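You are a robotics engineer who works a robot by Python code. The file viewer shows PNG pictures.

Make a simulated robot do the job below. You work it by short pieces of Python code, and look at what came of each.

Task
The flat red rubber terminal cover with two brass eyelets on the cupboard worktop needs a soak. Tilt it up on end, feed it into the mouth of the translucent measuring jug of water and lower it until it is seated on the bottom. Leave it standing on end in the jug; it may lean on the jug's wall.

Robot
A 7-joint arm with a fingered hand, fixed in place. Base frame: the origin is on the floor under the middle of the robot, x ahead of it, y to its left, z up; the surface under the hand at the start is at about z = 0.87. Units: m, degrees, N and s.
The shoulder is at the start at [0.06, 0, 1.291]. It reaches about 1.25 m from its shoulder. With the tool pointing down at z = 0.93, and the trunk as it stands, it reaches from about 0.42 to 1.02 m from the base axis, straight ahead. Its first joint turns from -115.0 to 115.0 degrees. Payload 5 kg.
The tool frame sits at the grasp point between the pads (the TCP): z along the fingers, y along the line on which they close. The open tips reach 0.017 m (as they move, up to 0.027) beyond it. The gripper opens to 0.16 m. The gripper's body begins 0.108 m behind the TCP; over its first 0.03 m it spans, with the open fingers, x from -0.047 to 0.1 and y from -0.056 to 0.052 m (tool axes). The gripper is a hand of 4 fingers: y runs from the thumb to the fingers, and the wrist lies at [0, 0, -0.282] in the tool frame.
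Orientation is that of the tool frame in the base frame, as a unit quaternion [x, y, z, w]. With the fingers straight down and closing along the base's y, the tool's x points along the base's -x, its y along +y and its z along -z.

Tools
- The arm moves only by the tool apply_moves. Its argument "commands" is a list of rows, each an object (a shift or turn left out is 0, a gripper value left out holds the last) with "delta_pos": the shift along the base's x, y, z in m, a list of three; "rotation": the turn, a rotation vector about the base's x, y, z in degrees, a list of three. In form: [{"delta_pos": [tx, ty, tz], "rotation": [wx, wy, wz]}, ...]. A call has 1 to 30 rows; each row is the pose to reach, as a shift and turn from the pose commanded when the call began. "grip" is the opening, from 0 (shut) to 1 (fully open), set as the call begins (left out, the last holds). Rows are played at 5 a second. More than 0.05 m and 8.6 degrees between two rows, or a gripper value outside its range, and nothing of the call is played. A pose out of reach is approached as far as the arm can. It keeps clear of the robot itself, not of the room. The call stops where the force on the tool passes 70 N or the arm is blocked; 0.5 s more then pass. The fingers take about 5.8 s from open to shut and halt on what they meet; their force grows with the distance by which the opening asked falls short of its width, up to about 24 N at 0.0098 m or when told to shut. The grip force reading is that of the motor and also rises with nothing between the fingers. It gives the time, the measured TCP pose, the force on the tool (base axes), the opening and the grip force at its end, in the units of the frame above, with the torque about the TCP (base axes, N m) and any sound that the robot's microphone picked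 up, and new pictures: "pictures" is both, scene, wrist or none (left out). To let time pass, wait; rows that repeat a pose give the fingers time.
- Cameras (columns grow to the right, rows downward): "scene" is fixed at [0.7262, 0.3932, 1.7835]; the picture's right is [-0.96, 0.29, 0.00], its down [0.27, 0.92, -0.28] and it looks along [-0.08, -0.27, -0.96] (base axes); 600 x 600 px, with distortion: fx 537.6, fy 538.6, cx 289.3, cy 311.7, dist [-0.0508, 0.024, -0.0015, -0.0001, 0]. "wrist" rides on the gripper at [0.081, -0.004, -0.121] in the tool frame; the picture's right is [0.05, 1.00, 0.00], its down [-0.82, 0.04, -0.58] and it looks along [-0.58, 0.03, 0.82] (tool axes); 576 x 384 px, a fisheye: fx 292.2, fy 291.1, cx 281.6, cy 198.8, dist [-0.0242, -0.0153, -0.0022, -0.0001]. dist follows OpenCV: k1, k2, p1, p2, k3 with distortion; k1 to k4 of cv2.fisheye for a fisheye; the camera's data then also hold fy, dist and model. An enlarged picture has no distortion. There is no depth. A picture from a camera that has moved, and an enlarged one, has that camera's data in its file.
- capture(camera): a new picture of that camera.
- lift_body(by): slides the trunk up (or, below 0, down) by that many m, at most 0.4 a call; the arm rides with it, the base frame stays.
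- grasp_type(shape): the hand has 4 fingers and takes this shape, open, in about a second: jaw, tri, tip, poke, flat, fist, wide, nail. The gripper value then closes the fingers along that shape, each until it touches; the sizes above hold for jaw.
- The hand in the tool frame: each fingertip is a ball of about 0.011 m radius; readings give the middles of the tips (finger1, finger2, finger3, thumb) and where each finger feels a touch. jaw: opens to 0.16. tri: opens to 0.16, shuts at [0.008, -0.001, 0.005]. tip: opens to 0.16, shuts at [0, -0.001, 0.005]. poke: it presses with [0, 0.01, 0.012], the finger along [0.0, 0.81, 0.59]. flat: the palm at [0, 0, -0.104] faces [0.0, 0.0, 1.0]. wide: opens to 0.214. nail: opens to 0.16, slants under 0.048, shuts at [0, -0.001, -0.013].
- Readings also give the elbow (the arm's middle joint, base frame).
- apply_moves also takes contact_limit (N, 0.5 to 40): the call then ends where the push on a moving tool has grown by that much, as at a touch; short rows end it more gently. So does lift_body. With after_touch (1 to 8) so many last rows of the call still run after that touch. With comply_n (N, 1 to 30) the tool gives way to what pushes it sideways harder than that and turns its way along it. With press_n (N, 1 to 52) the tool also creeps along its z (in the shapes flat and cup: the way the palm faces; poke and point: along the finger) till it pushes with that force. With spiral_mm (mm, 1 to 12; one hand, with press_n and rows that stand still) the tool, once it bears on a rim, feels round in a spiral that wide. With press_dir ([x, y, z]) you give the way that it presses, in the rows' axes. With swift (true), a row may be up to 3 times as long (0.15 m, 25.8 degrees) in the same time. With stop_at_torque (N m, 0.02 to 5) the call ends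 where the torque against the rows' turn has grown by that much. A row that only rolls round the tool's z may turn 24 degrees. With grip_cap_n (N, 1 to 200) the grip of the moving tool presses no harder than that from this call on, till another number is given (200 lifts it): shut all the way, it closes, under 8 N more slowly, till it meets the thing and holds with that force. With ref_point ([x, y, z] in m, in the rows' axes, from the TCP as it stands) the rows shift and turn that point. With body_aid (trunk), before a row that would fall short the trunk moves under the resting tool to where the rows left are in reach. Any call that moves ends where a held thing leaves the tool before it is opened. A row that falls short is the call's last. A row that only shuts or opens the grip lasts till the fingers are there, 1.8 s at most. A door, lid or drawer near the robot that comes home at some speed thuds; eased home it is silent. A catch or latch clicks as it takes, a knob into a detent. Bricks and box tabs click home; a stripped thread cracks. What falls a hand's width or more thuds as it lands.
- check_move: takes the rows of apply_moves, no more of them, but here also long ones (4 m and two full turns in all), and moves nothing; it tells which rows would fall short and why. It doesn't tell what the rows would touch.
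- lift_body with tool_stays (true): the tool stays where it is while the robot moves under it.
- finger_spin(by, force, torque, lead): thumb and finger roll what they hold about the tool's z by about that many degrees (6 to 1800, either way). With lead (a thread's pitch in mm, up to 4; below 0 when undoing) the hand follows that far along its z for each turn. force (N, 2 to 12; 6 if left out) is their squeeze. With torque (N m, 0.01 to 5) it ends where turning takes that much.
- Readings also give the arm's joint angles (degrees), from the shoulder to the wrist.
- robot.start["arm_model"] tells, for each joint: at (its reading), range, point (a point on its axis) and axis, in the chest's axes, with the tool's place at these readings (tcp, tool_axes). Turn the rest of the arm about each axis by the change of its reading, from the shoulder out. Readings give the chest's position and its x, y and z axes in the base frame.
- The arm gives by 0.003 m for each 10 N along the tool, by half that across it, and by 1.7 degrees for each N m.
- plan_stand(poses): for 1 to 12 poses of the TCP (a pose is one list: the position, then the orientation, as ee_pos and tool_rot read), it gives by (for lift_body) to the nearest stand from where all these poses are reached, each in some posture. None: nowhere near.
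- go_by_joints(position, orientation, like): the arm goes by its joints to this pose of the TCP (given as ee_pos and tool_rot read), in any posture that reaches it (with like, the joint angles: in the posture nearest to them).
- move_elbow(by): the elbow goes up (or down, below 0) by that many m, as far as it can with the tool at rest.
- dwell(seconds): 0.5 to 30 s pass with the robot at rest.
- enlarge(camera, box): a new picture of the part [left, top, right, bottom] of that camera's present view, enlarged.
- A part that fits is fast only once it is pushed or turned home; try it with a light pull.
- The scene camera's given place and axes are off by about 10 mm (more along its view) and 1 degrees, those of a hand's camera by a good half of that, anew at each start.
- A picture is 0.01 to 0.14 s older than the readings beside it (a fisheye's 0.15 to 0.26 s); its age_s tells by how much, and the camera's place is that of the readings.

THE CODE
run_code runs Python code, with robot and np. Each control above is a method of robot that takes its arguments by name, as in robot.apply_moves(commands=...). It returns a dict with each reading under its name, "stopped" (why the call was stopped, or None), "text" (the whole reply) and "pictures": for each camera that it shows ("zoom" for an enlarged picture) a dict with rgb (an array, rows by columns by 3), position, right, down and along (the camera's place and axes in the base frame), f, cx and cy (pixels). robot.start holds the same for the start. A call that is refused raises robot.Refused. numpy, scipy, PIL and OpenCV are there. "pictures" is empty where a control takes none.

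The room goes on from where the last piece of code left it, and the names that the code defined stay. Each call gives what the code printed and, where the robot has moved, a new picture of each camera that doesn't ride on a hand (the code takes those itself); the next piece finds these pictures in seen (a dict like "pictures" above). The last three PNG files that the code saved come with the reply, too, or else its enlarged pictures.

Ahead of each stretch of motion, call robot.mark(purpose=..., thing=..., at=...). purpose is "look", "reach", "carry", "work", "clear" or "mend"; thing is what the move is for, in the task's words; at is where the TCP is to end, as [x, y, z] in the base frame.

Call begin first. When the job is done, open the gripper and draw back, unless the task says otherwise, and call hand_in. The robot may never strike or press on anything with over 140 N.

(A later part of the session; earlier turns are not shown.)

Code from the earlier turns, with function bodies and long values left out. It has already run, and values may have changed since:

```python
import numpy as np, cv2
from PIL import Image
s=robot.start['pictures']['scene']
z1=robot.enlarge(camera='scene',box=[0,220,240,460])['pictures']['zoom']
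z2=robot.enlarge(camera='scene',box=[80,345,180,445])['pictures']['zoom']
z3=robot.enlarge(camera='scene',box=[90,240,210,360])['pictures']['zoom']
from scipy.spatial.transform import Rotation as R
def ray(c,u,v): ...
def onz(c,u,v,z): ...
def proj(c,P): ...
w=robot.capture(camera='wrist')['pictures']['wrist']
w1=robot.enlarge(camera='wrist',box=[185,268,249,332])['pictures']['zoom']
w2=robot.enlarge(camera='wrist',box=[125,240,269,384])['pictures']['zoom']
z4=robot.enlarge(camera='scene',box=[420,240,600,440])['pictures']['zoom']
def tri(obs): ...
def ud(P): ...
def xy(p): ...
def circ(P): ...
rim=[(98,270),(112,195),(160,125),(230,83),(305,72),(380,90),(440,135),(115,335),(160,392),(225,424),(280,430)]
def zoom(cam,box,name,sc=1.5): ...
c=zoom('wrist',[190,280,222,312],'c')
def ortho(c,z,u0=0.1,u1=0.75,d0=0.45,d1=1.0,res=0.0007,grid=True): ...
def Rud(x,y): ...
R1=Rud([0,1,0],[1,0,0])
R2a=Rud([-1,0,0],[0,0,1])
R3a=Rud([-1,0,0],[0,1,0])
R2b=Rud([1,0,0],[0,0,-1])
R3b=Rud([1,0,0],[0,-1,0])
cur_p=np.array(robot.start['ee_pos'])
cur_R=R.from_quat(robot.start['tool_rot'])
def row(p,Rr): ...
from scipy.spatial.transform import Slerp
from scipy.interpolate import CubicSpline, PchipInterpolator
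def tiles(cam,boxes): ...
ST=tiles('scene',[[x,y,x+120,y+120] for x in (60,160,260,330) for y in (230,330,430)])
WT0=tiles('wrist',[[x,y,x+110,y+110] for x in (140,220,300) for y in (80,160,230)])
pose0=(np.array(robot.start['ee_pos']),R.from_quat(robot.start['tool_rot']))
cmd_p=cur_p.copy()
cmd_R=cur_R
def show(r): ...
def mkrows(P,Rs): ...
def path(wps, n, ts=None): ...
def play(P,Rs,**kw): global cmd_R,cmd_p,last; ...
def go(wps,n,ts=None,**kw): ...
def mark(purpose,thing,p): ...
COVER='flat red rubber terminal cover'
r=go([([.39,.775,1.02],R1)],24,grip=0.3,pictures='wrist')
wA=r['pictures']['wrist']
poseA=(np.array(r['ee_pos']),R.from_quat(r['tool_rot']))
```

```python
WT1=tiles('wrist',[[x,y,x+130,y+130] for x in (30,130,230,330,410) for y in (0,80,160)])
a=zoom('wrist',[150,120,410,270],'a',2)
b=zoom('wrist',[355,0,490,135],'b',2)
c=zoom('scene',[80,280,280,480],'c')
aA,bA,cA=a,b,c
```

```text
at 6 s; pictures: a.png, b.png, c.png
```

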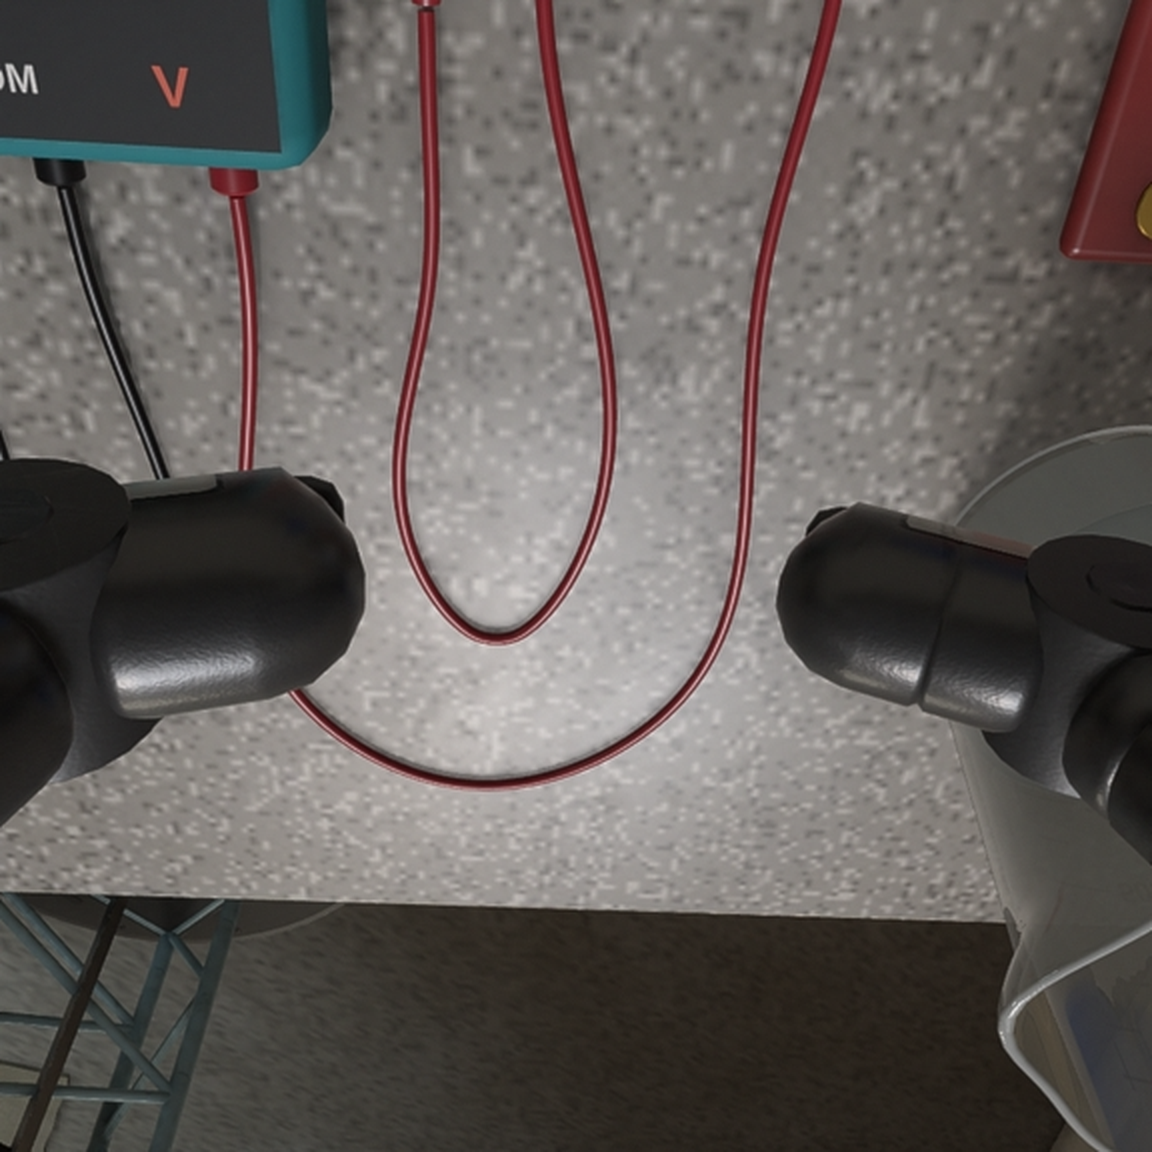

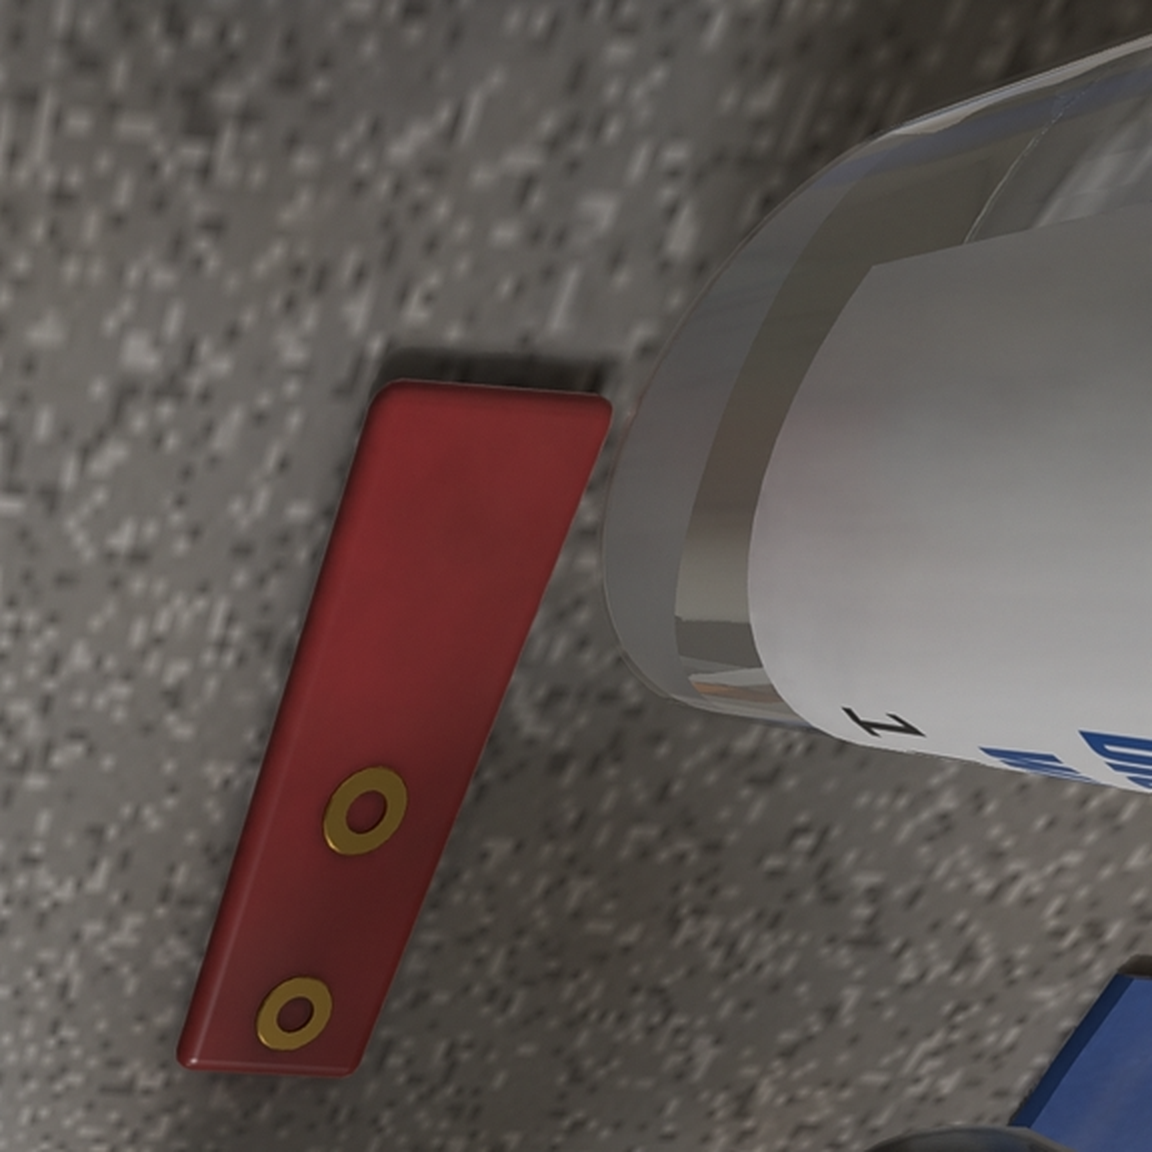

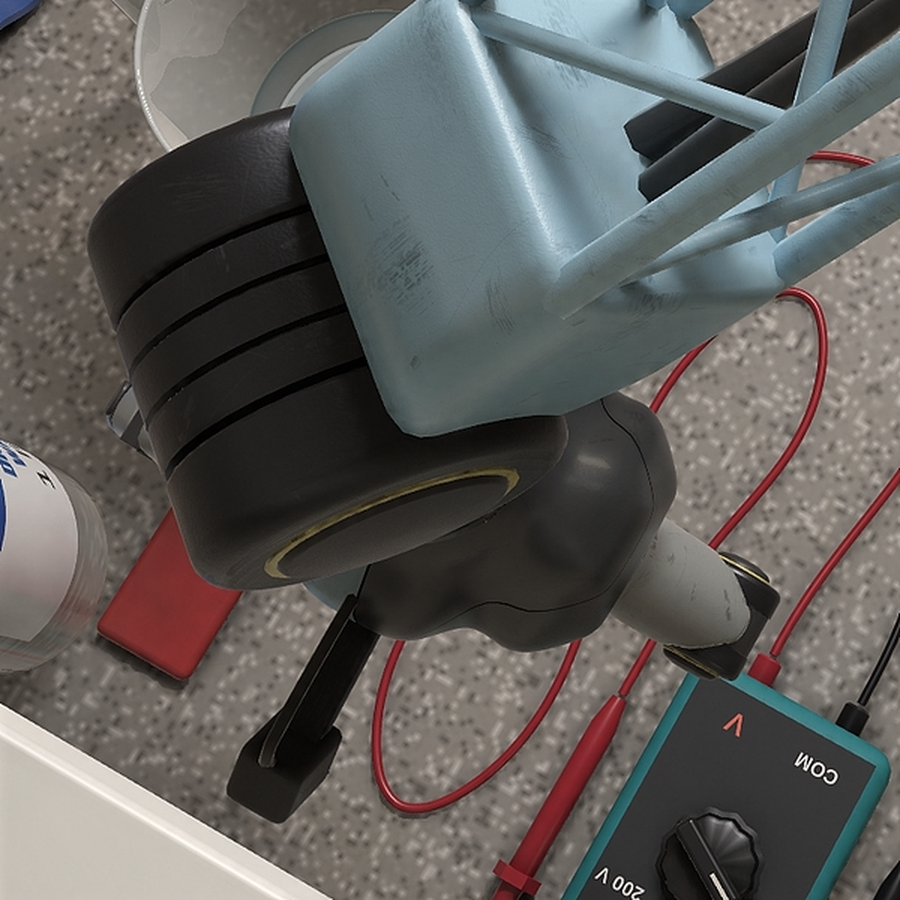

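```python
from scipy.optimize import least_squares
def projud(c,P): return proj(c,xy(P))
def patch(T,u,d,z,half,res=0.0005):
    g=np.arange(-half,half+1)*res;UU,DD=np.meshgrid(u+g,d+g)
    best=None
    cs=np.array([[u+a*half*res,d+b*half*res,z] for a in(-1,1) for b in(-1,1)])
    for c in T:
        p=projud(c,cs);h,wd=c['rgb'].shape[:2];m=min(p.min(),wd-p[:,0].max(),h-p[:,1].max())
        if m>1 and (best is None or m>best[0]):best=(m,c)
    if best is None:return None,None
    c=best[1];px=projud(c,np.stack([UU.ravel(),DD.ravel(),np.full(UU.size,z)],1)).reshape(len(g),len(g),2).astype(np.float32)
    im=cv2.remap(cv2.cvtColor(c['rgb'],cv2.COLOR_RGB2GRAY).astype(np.float32),px[...,0],px[...,1],cv2.INTER_LINEAR)
    im=cv2.GaussianBlur(im,(0,0),1.2)-cv2.GaussianBlur(im,(0,0),6)
    return np.clip(im,-15,15),c
def matches(TA,TB,z=0.865,S=50,thr=0.6,us=np.arange(0.15,0.66,0.02),ds=np.arange(0.53,0.92,0.02)):
    out=[]
    for u in us:
        for d in ds:
            a,ca=patch(TA,u,d,z,22)
            if a is None: continue
            b,cb=patch(TB,u,d,z,22+S)
            if b is None: continue
            m=cv2.matchTemplate(b,a,cv2.TM_CCOEFF_NORMED);_,mx,_,(x,y)=cv2.minMaxLoc(m)
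            if mx<thr or min(x,y)<1 or max(x,y)>2*S-1: continue
            m2=m.copy();m2[max(0,y-5):y+6,max(0,x-5):x+6]=0
            if m2.max()>mx-0.2: continue
            fx=(m[y,x-1]-m[y,x+1])/(2*(m[y,x-1]+m[y,x+1]-2*mx));fy=(m[y-1,x]-m[y+1,x])/(2*(m[y-1,x]+m[y+1,x]-2*mx))
            out.append((xy([u,d,z]),xy([u+(x+fx-S)*0.0005,d+(y+fy-S)*0.0005,z])))
    return np.array(out)
M={('s','0'):matches(ST,WT0),('s','A'):matches(ST,WT1),('0','A'):matches(WT0,WT1)}
print({k:len(v) for k,v in M.items()})
CP={'s':np.array(s['position']),'0':np.array(w['position']),'A':np.array(wA['position'])}
TR={'0':pose0[1],'A':poseA[1]}
def corr(k,x):
    if k=='s':return x[0:3],R.from_rotvec(x[3:6])
    return TR[k].apply(x[6:9]),R.from_rotvec(TR[k].apply(x[9:12]))
def hit(k,P,x):
    dp,dR=corr(k,x);d=dR.apply(P-CP[k]);p=CP[k]+dp
    return p+d*((x[12]-p[2])/d[:,2])[:,None]
def res(x):
    r=[((hit(a,m[:,0],x)-hit(b,m[:,1],x))[:,:2]/0.0005).ravel() for (a,b),m in M.items()]
    return np.concatenate(r+[x[0:3]/0.01,x[3:6]/0.015,x[6:9]/0.005,x[9:12]/0.009])
x0=np.zeros(13);x0[12]=0.865
sol=least_squares(res,x0,loss='soft_l1',x_scale=0.01);X=sol.x
print(X,np.std(sol.fun)*0.0005, np.sqrt(np.diag(np.linalg.inv(sol.jac.T@sol.jac))))
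```

```text
{('s', '0'): 194, ('s', 'A'): 182, ('0', 'A'): 134}
[ 0.0008  0.0111  0.0178  0.003   0.0002 -0.0095  0.0006  0.0028  0.0024
 -0.0089 -0.0125  0.0047  0.8625] 0.0011665398725689755 [0.0018 0.0018 0.0058 0.0015 0.0011 0.0082 0.001  0.0022 0.0057 0.0003
 0.0003 0.0082 0.0057]
at 6 s; pictures: none, as the robot has not moved
```

```python
for k,m in list(M.items()):
    e=np.linalg.norm((hit(k[0],m[:,0],X)-hit(k[1],m[:,1],X))[:,:2],axis=1);print(k,np.median(e),(e>0.001).sum());M[k]=m[e<0.001]
def fix(c,k,x=None):
    x=X if x is None else x
    dp,dR=corr(k,x);c=dict(c);c['position']=np.array(c['position'])+dp
    for n in('right','down','along'):c[n]=dR.apply(np.array(c[n]))
    return c
tipsA=np.array(r['fingertips'])
def drawtips(c,pose,tips,name,sc=2):
    im=cv2.resize(c['rgb'],None,fx=sc,fy=sc,interpolation=cv2.INTER_CUBIC);im=(255*(im/255.)**0.6).astype(np.uint8)
    for t,rad in zip(tips,(.011,.011,.011,.0125)):
        C=pose[0]+pose[1].apply(t);v=C-c['position'];v/=np.linalg.norm(v);e1=np.cross(v,[1,0,0]);e1/=np.linalg.norm(e1);e2=np.cross(v,e1)
        th=np.linspace(0,6.283,60)[:,None]
        for p in proj(c,C+rad*(np.cos(th)*e1+np.sin(th)*e2)):
            if abs(p).max()<3000:cv2.circle(im,tuple(int(v*sc) for v in p),1,(0,255,0),-1)
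    Image.fromarray(im).save(name+'.png')
drawtips(fix(aA,'A'),poseA,tipsA,'a')
drawtips(fix(z4,'s'),pose0,np.array(robot.start['fingertips']),'b')
drawtips(fix(w,'0'),pose0,np.array(robot.start['fingertips']),'c')
```

```text
('s', '0') 0.000475544911447329 13
('s', 'A') 0.00044260914186002465 10
('0', 'A') 0.0009406712799425909 56
at 6 s; pictures: a.png, b.png, c.png
```

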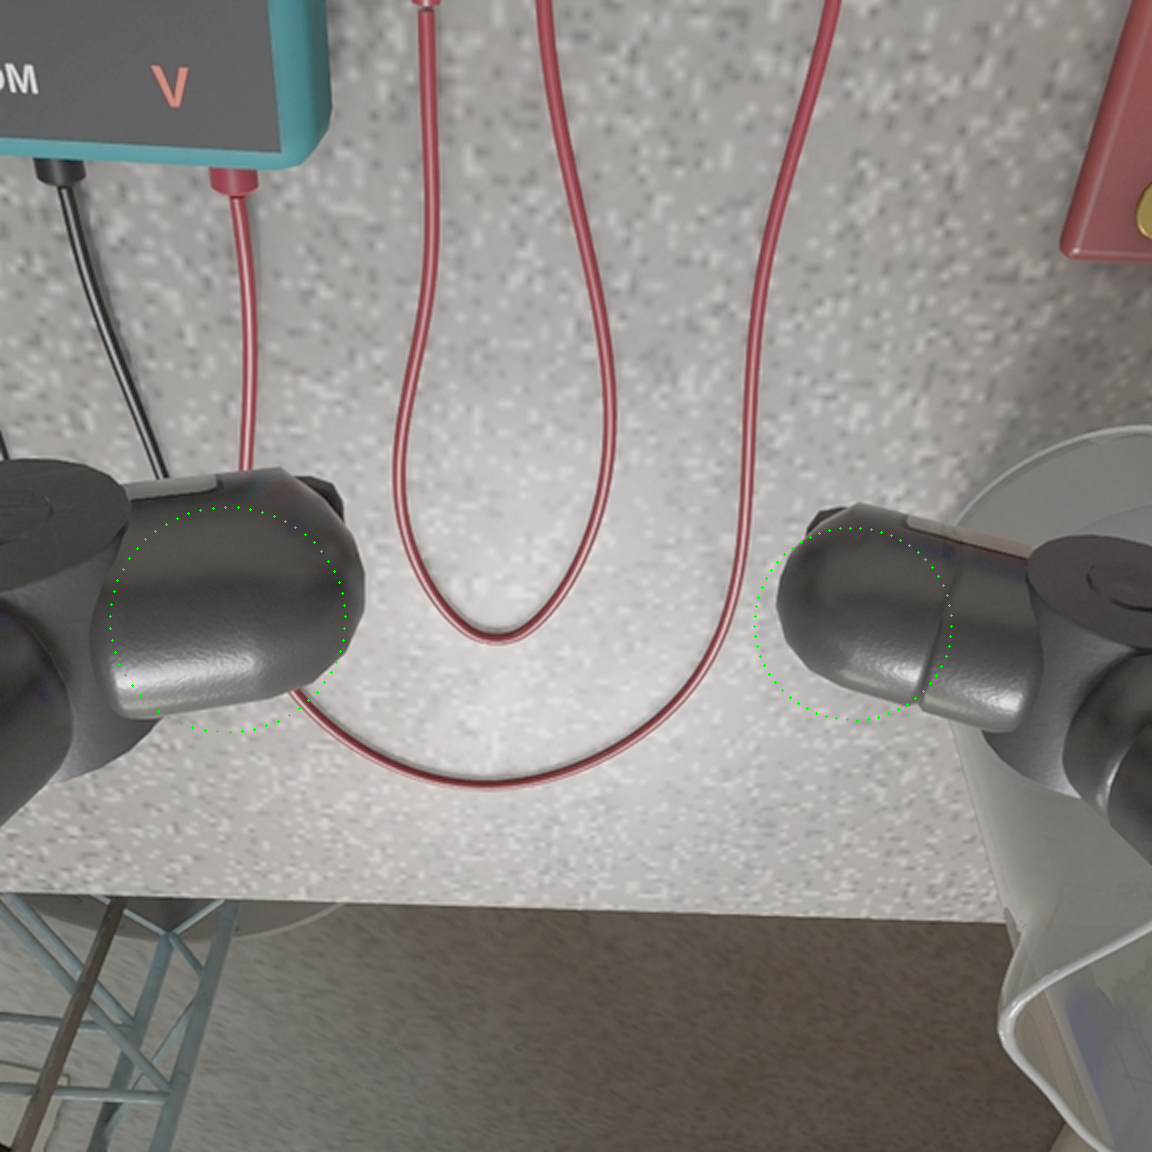

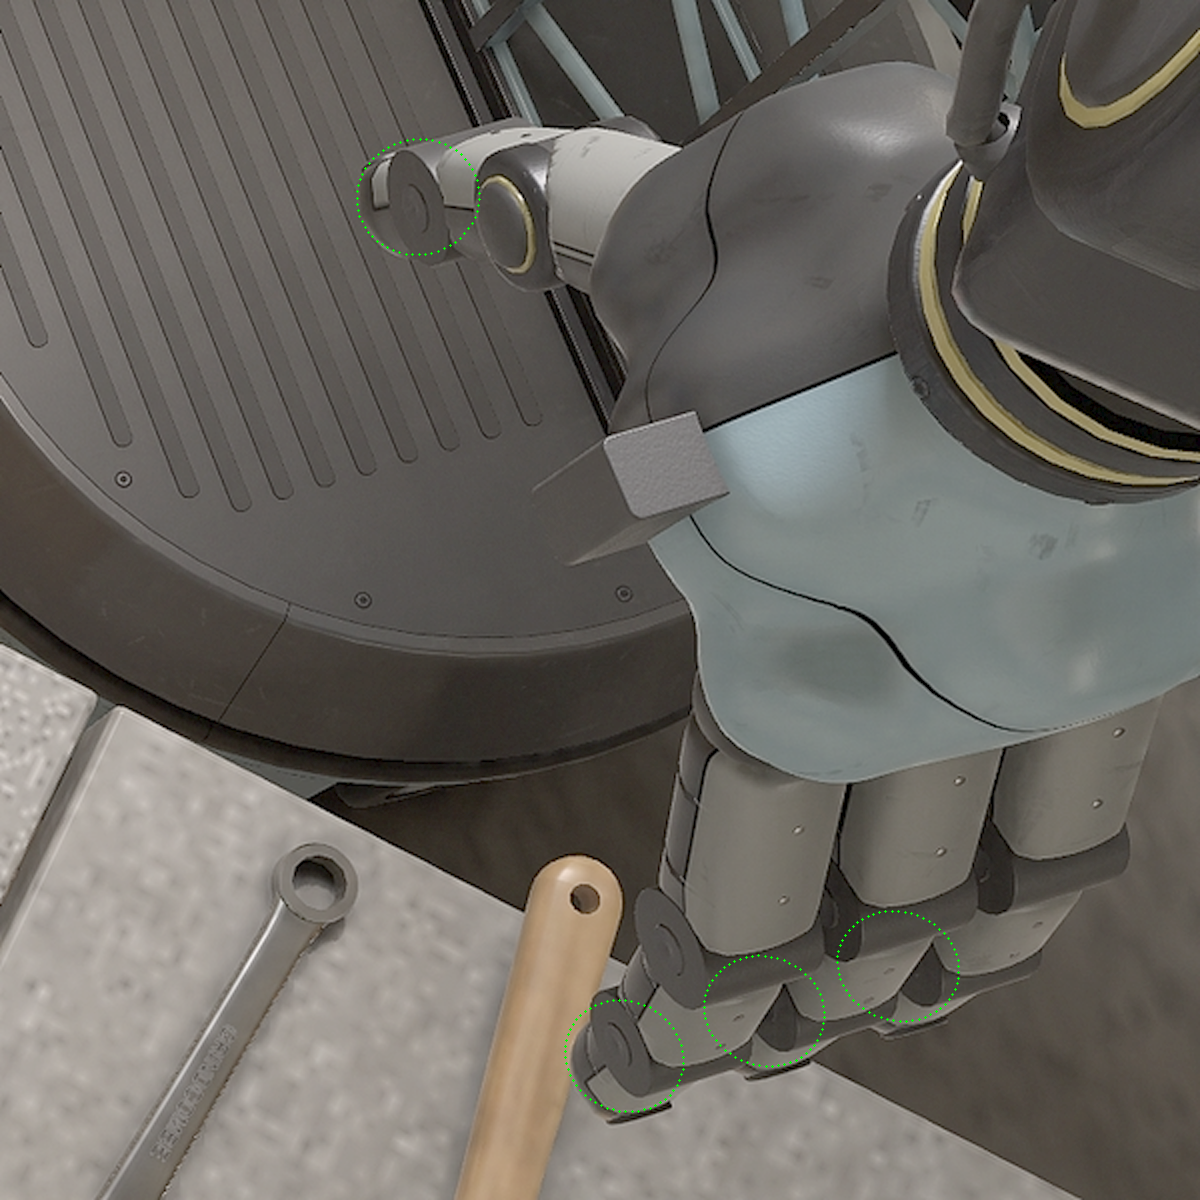

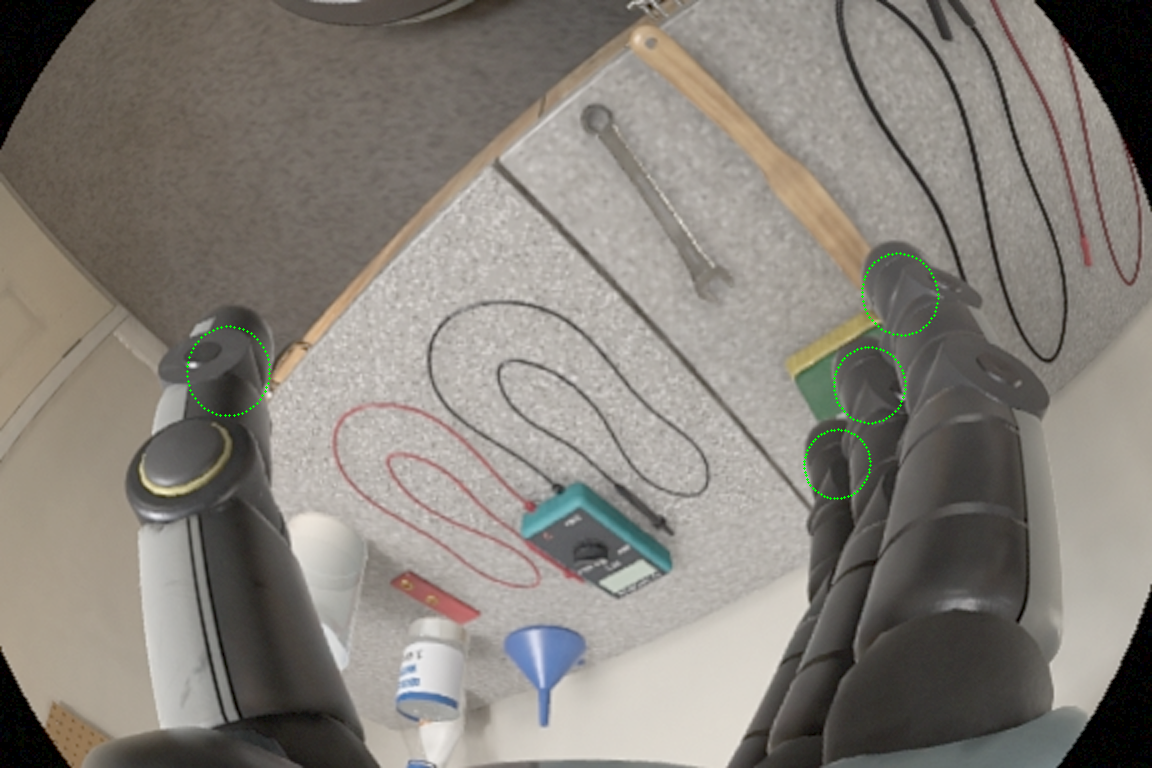

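```python
M={('s','0'):matches(ST,WT0),('s','A'):matches(ST,WT1),('0','A'):matches(WT0,WT1)}
POSE={'0':pose0,'A':poseA};KEYS=['0','A']
tips0=np.array(robot.start['fingertips'])
FT=[('A',aA,(249/2,581/2),'A',tipsA[3]),('A',aA,(875/2,597/2),'A',tipsA[1]),
    ('0',w,(230/2,351/2),'0',tips0[3]),('0',w,(900/2,281/2),'0',tips0[0]),('0',w,(867/2,375/2),'0',tips0[1]),('0',w,(838/2,454/2),'0',tips0[2]),
    ('s',z4,(421/2,201/2),'0',tips0[3]),('s',z4,(630/2,1061/2),'0',tips0[2])]
def corr(k,x):
    if k=='s':return x[0:3],R.from_rotvec(x[3:6])
    T=POSE[k][1]
    if k in KEYS:
        i=13+6*KEYS.index(k);e=x[i:i+6]
    else:e=np.zeros(6)
    return T.apply(x[6:9])+e[:3],R.from_rotvec(T.apply(x[9:12])+e[3:])
def res(x):
    r=[((hit(a,m[:,0],x)-hit(b,m[:,1],x))[:,:2]/0.001).ravel() for (a,b),m in M.items()]
    r+=[x[0:3]/0.01,x[3:6]/0.015,x[6:9]/0.005,x[9:12]/0.009,(x[13:].reshape(-1,6)/[.0005,.0005,.0005,.002,.002,.002]).ravel()]
    for k,c,uv,kp,t in FT:
        cc=fix(c,k,x);d=ray(cc,*uv);v=POSE[kp][0]+POSE[kp][1].apply(t)-cc['position'];r.append((v-d*(v@d))/(0.0004 if k!='s' else 0.0008))
    return np.concatenate(r)
def fit():
    global X
    x0=np.zeros(13+6*len(KEYS));x0[:13]=X[:13]
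    for it in range(2):
        sol=least_squares(res,x0,loss='soft_l1',x_scale=0.01);X=x0=sol.x
        for k,m in list(M.items()):
            e=np.linalg.norm((hit(k[0],m[:,0],X)-hit(k[1],m[:,1],X))[:,:2],axis=1);M[k]=m[e<0.002]
            if it:print(k,len(e),np.median(e))
    print(X);print(np.sqrt(np.diag(np.linalg.inv(sol.jac.T@sol.jac)))[:13]);print(sol.fun[-3*len(FT):].reshape(-1,3))
fit()
drawtips(fix(aA,'A'),poseA,tipsA,'a')
```

```text
('s', '0') 191 0.00012266265871356053
('s', 'A') 178 0.0001247652533900394
('0', 'A') 131 0.00015150258949783014
[ 0.0046  0.0116  0.0129  0.0009  0.0071 -0.0068 -0.0021  0.0013 -0.0003
 -0.0071 -0.0125  0.0021  0.869   0.0001  0.0014  0.0001  0.0007  0.0021
 -0.0023 -0.0003  0.0007 -0.0001 -0.0012  0.0024  0.002 ]
[0.0019 0.002  0.001  0.0021 0.0021 0.0019 0.0005 0.0009 0.0006 0.0018
 0.0023 0.003  0.0005]
[[ 0.2041 -1.3282  0.2392]
 [-0.6672  1.6656 -1.0866]
 [ 4.534   0.5974  2.3934]
 [ 0.6371 -0.3199  0.0104]
 [-1.7987  1.7876  0.1795]
 [-0.4515  0.0743 -0.3367]
 [-0.7543  0.1979  0.3121]
 [ 0.1201  0.6191 -0.0303]]
at 6 s; pictures: a.png
```

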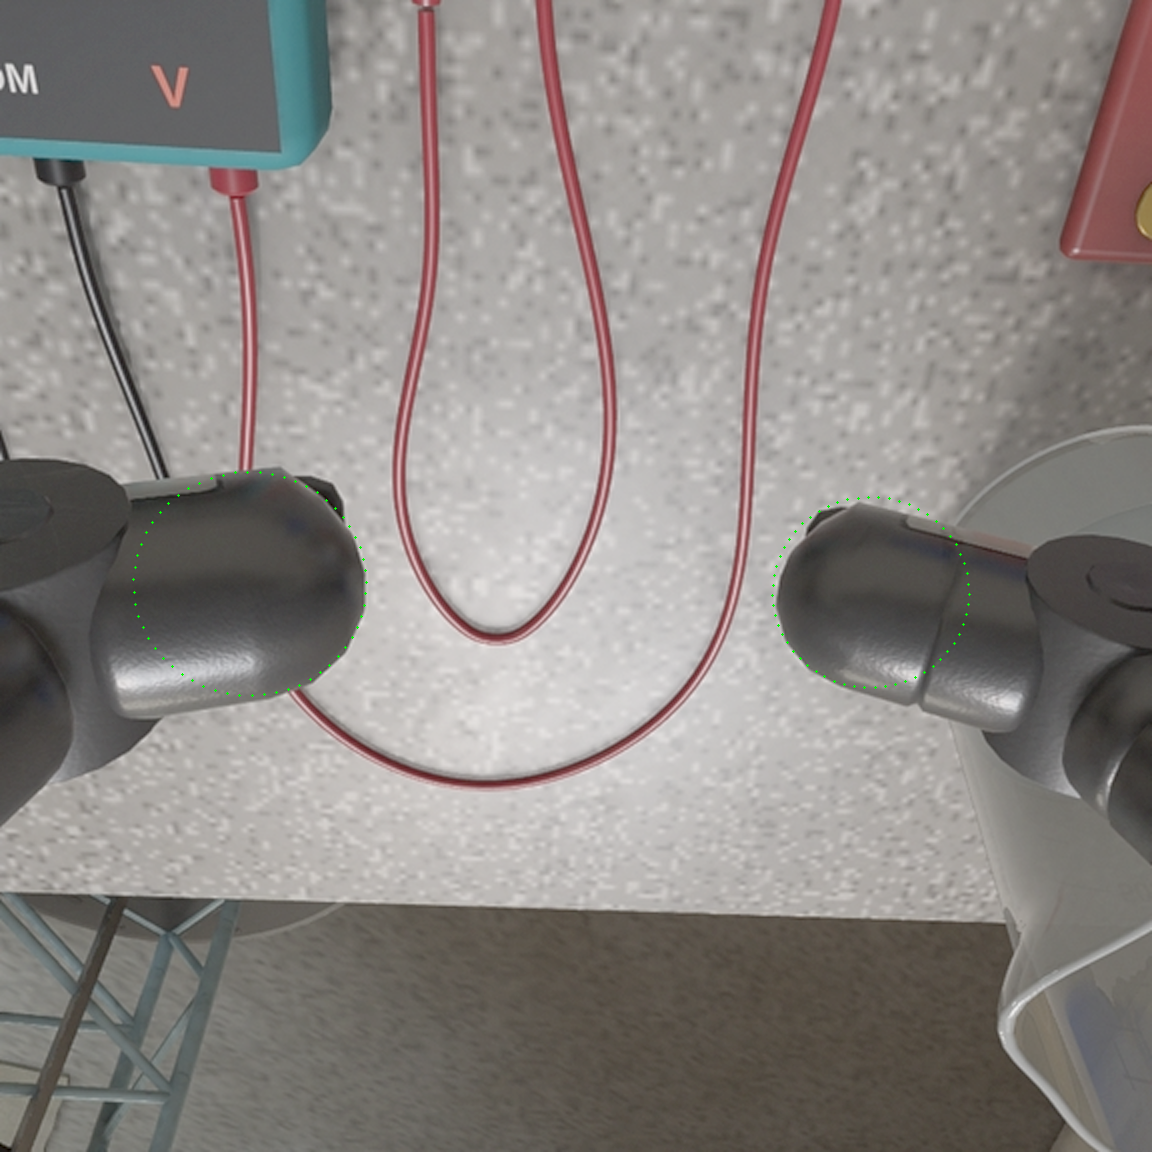

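```python
ZT=X[12]
Z1,Z2,Z3,Z4=[fix(c,'s') for c in (z1,z2,z3,z4)];W1,W2=fix(w1,'0'),fix(w2,'0');AA,BA=fix(aA,'A'),fix(bA,'A')
for n,o in dict(e1=[(Z2,378,165),(W1,410/2,426/2),(BA,295/2,1013/2)],e2=[(Z2,303,285),(W1,605/2,537/2),(BA,366/2,810/2)],cap=[(Z1,52,416),(W2,722/2,1030/2)],spout=[(Z3,478,357),(AA,1005/2,1025/2)]).items():
    P,e=tri(o);print(n,ud(P),e)
for uv in [(349,94),(467,157),(244,520),(125,452)]: print(uv,ud(onz(Z2,*uv,ZT+.005)))
for uv in [(364,1060),(608,430),(270,1074),(500,388),(182,1035),(366,412)]: print(uv,ud(onz(BA,uv[0]/2,uv[1]/2,ZT+.005)))
for z in (1.01,1.02,1.03): print(z,circ([ud(onz(Z3,*p,z)) for p in rim]))
print('base',circ([ud(onz(Z3,*p,ZT+.001)) for p in [(524,380),(515,425),(485,470),(440,499),(380,511)]]+[ud(onz(W2,p[0]/2,p[1]/2,ZT+.001)) for p in [(372,155),(410,122),(470,113),(540,127),(600,165),(627,205)]]))
print('bottle w',circ([ud(onz(W1,p[0]/2,p[1]/2,ZT+.003)) for p in [(400,775),(450,720),(530,688),(620,679),(720,690),(810,730),(868,795)]]))
print('bottle A',circ([ud(onz(BA,p[0]/2,p[1]/2,ZT+.003)) for p in [(670,698),(620,650),(602,560),(625,430),(690,300),(780,200),(870,137)]]))
for z in (1.0,1.01,1.02): print('label top',z,circ([ud(onz(Z1,*p,z)) for p in [(205,450),(195,410),(165,380),(125,370),(90,385),(190,480)]]),circ([ud(onz(W2,p[0]/2,p[1]/2,z)) for p in [(670,745),(700,715),(770,702),(830,710),(868,730),(690,775),(740,790)]]))
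print('edge',[ud(onz(AA,p[0]/2,p[1]/2,ZT)) for p in [(100,895),(500,907),(990,921)]])
print('lead',[ud(onz(AA,p[0]/2,p[1]/2,ZT+.002)) for p in [(832,5),(770,250),(748,470),(715,655),(490,786),(300,700)]])
# tangent planes of the bottle side seen from A
for uv in [(900,752),(1140,790)]:
    d=ud(ray(BA,uv[0]/2,uv[1]/2));p=ud(BA['position']);print(p+d*(0.585-p[0])/d[0])
# hand: grey box and palm corners in tool frame
for uv in [(605,440),(640,515),(728,492),(533,490),(568,566)]:
    print(uv,[pose0[1].inv().apply(onz(Z4,uv[0]/2,uv[1]/2,1.1588+h)-pose0[0]) for h in (0.125,0.145,0.167)])
```

```text
e1 [0.525  0.7753 0.8784] [0.0001, 0.0002, 0.0002]
e2 [0.5254 0.8151 0.8783] [0.0002, 0.0, 0.0002]
cap [0.5924 0.8767 1.0869] [0.0004, 0.0004]
spout [0.4727 0.6697 1.0174] [0.0004, 0.0004]
(349, 94) [0.5453 0.7611 0.874 ]
(467, 157) [0.5046 0.7607 0.874 ]
(244, 520) [0.5051 0.8792 0.874 ]
(125, 452) [0.5455 0.8791 0.874 ]
(364, 1060) [0.5469 0.7643 0.874 ]
(608, 430) [0.547 0.875 0.874]
(270, 1074) [0.5266 0.7601 0.874 ]
(500, 388) [0.5258 0.8795 0.874 ]
(182, 1035) [0.504 0.768 0.874]
(366, 412) [0.5042 0.8752 0.874 ]
1.01 (array([0.5464, 0.6659]), np.float64(0.0589), np.float64(0.0004))
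1.02 (array([0.5423, 0.6676]), np.float64(0.0581), np.float64(0.0004))
1.03 (array([0.5383, 0.6694]), np.float64(0.0574), np.float64(0.0004))
base (array([0.5445, 0.6668]), np.float64(0.05), np.float64(0.0017))
bottle w (array([0.5923, 0.877 ]), np.float64(0.0411), np.float64(0.0007))
bottle A (array([0.5926, 0.8765]), np.float64(0.0416), np.float64(0.0005))
label top 1.0 (array([0.5873, 0.8805]), np.float64(0.0462), np.float64(0.0018)) (array([0.5827, 0.8723]), np.float64(0.0423), np.float64(0.0018))
label top 1.01 (array([0.5828, 0.8795]), np.float64(0.0456), np.float64(0.0018)) (array([0.562 , 0.8582]), np.float64(0.0407), np.float64(0.0018))
label top 1.02 (array([0.5783, 0.8785]), np.float64(0.045), np.float64(0.0018)) (array([0.5414, 0.8441]), np.float64(0.0392), np.float64(0.0017))
edge [array([0.2344, 0.5163, 0.869 ]), array([0.3754, 0.5154, 0.869 ]), array([0.5531, 0.5147, 0.869 ])]
lead [array([0.4428, 0.8107, 0.871 ]), array([0.4373, 0.7582, 0.871 ]), array([0.44  , 0.6987, 0.871 ]), array([0.4385, 0.6355, 0.871 ]), array([0.3718, 0.578 , 0.871 ]), array([0.3137, 0.6124, 0.871 ])]
[0.585  0.8338 0.9226]
[0.585  0.834  0.9615]
(605, 440) [array([-0.0488, -0.0114, -0.125 ]), array([-0.0589, -0.0084, -0.145 ]), array([-0.07 , -0.005, -0.167])]
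(640, 515) [array([-0.0485,  0.0024, -0.125 ]), array([-0.0586,  0.0049, -0.145 ]), array([-0.0697,  0.0076, -0.167 ])]
(728, 492) [array([-0.0327,  0.003 , -0.125 ]), array([-0.0434,  0.0055, -0.145 ]), array([-0.0552,  0.0082, -0.167 ])]
(533, 490) [array([-0.064 , -0.0068, -0.125 ]), array([-0.0735, -0.004 , -0.145 ]), array([-0.0839, -0.0009, -0.167 ])]
(568, 566) [array([-0.0636,  0.007 , -0.125 ]), array([-0.0731,  0.0093, -0.145 ]), array([-0.0836,  0.0118, -0.167 ])]
at 6 s; pictures: none, as the robot has not moved
```

```python
def totool(P,pose): return pose[1].inv().apply(P-pose[0])
for uv in [(333,484),(818,511)]:
    print([totool(onz(AA,uv[0]/2,uv[1]/2,poseA[0][2]+h),poseA) for h in (-0.001,0.001,0.003)])
def pose(r): return (np.array(r['ee_pos']),R.from_quat(r['tool_rot']))
def savew(r,name='w'): Image.fromarray(r['pictures']['wrist']['rgb']).resize((1152,768),Image.LANCZOS).save(name+'.png')
r=go([([.45,.781,.975],R1),([.5252,.782,.922],R1)],14,pictures='wrist')
wB=r['pictures']['wrist'];POSE['B']=pose(r);savew(r)
WT2=tiles('wrist',[[x,y,x+170,y+170] for x in (40,150,260,370) for y in (0,80,150)])
cB=zoom('scene',[20,270,220,470],'c')
```

```text
[array([ 0.0036, -0.0291,  0.001 ]), array([ 0.0049, -0.0287, -0.001 ]), array([ 0.0061, -0.0282, -0.003 ])]
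[array([0.0027, 0.03  , 0.001 ]), array([ 0.0039,  0.0294, -0.001 ]), array([ 0.0051,  0.0289, -0.003 ])]
time: 9.4
ee_pos: [0.9244, 0.1799, 0.9221]
tool_rot: [0.924, 0.383, 0.001, 0.0]
ft_force: [1.2, -0.7, 0.0]
torque: [0.02, 0.04, 0.03]
grip_width: 0.0485
grip_force: 0.1
shape: nail
fingertips: [[0.0296, 0.1254, -0.0156], [-0.0002, 0.0342, -0.0118], [-0.0299, 0.1252, -0.0152], [-0.0007, -0.0358, -0.014]]
joint angles: [-20.0, 69.9, -18.3, 56.5, 20.8, 56.2, 46.7]
elbow: [0.5147, 0.152, 1.4241]
joints allow a turn about the tool's z of: [140.0, -250.0]
trunk travel left (down, up): [-0.646, 0.344]
chest position: [0.0004, -0.0009, 1.29]
chest axes: [[1.0, 0.0, -0.0002], [0.0, 1.0, -0.0001], [0.0002, 0.0001, 1.0]]
ud [0.5264 0.7809 0.9221]
at 9 s; pictures: scene, w.png, c.png
```

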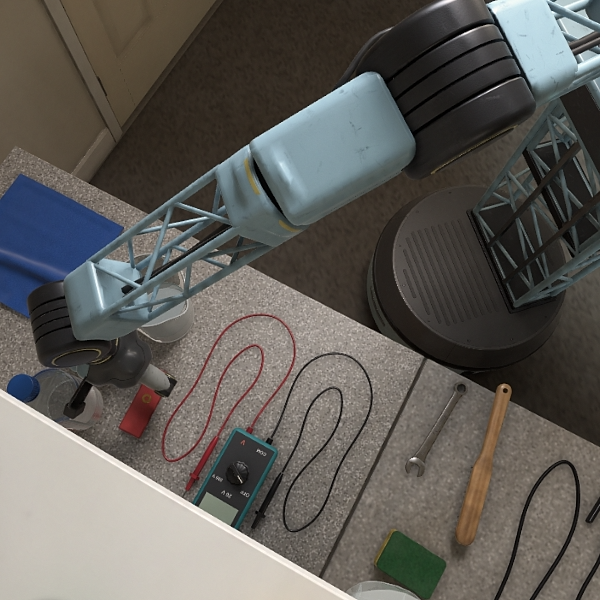

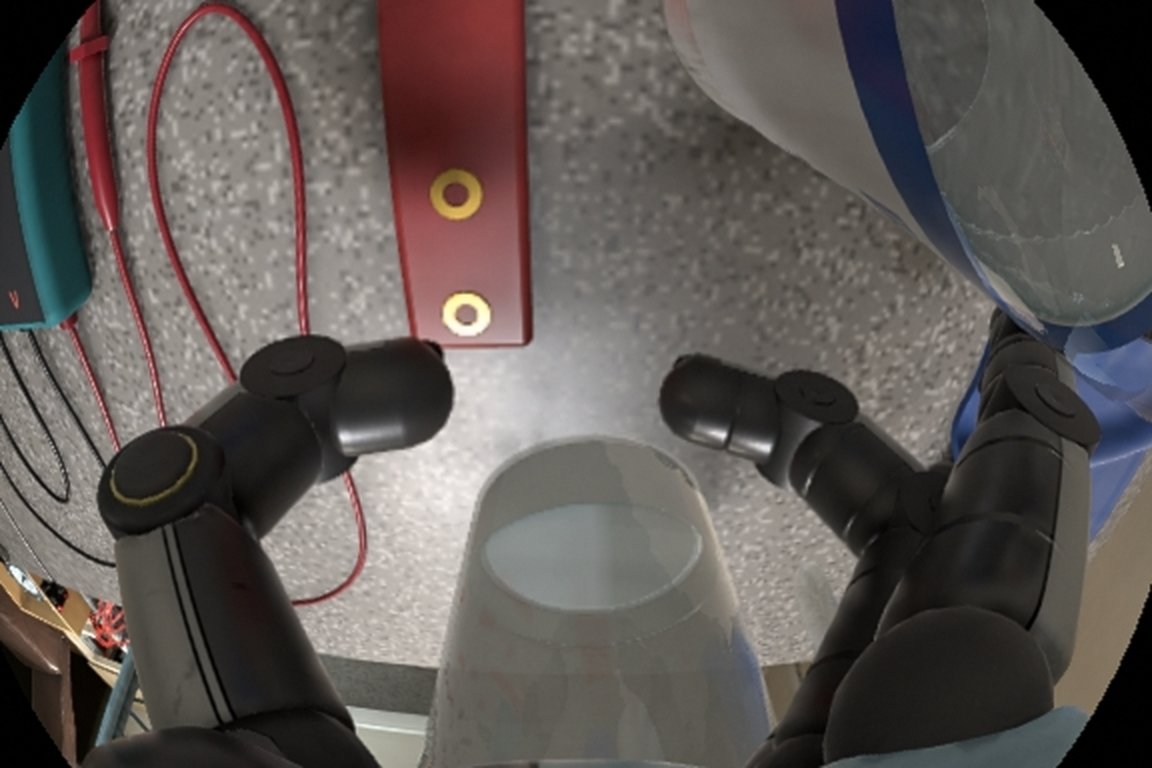

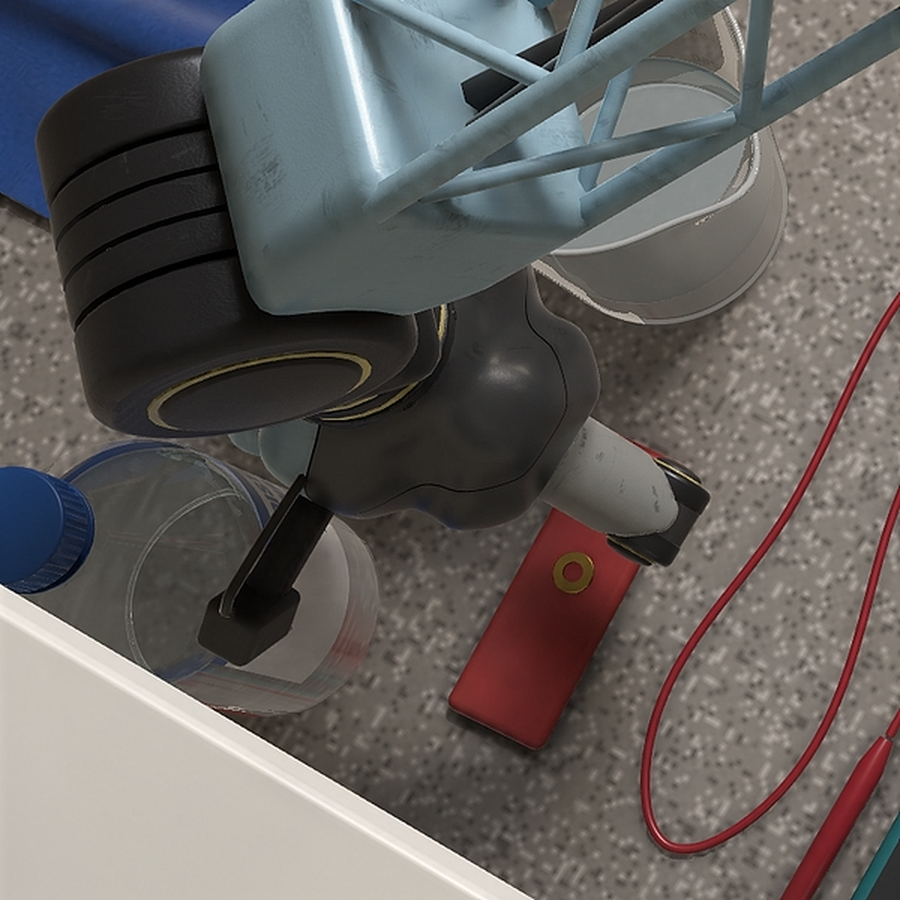

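```python
CP['B']=np.array(wB['position']);KEYS=['0','A','B']
M[('s','B')]=matches(ST,WT2,S=35,us=np.arange(0.36,0.72,0.012),ds=np.arange(0.6,0.9,0.012))
M[('A','B')]=matches(WT1,WT2,S=25,us=np.arange(0.36,0.72,0.012),ds=np.arange(0.6,0.9,0.012))
print({k:len(v) for k,v in M.items()})
fit();ZT=X[12]
a=zoom('wrist',[140,0,330,190],'a',2)
b=zoom('scene',[90,360,190,460],'b',1.5)
c=zoom('scene',[90,240,210,360],'c',1)
aB,bB=fix(a,'B'),fix(b,'s')
WB=fix(wB,'B')
for uv in [(466,314),(456,194)]: print(ud(onz(WB,uv[0]/2,uv[1]/2,ZT+.0093)))
```

```text
{('s', '0'): 191, ('s', 'A'): 178, ('0', 'A'): 131, ('s', 'B'): 226, ('A', 'B'): 165}
('s', '0') 191 0.00012163653416301639
('s', 'A') 178 0.00011403211891815475
('0', 'A') 131 0.00014172271696519476
('s', 'B') 226 0.00012732823351292922
('A', 'B') 165 0.00012615853824102604
[ 0.0047  0.0126  0.0132  0.0004  0.007  -0.0041 -0.0026  0.0015 -0.0008
 -0.0071 -0.0111  0.001   0.8692 -0.0001  0.0008 -0.0001  0.0005  0.0008
 -0.0008  0.0001  0.0022 -0.0002 -0.0021  0.0029  0.0037 -0.0012 -0.0004
  0.0003  0.0009 -0.0008 -0.0012]
[0.0016 0.0018 0.001  0.002  0.0017 0.0017 0.0005 0.0007 0.0005 0.0015
 0.0015 0.0023 0.0005]
[[ 0.3496 -2.8947  0.5968]
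 [-1.3096  0.7222 -0.2164]
 [ 3.4976  0.9649  1.4946]
 [ 0.4781 -0.2456  0.0026]
 [-2.0405  1.774   0.0241]
 [-0.7011 -0.035  -0.6325]
 [-1.0959  0.4969  0.3998]
 [ 0.262   0.666  -0.0909]]
[0.4974 0.7715 0.8785]
[0.4953 0.8113 0.8785]
at 9 s; pictures: a.png, b.png, c.png
```

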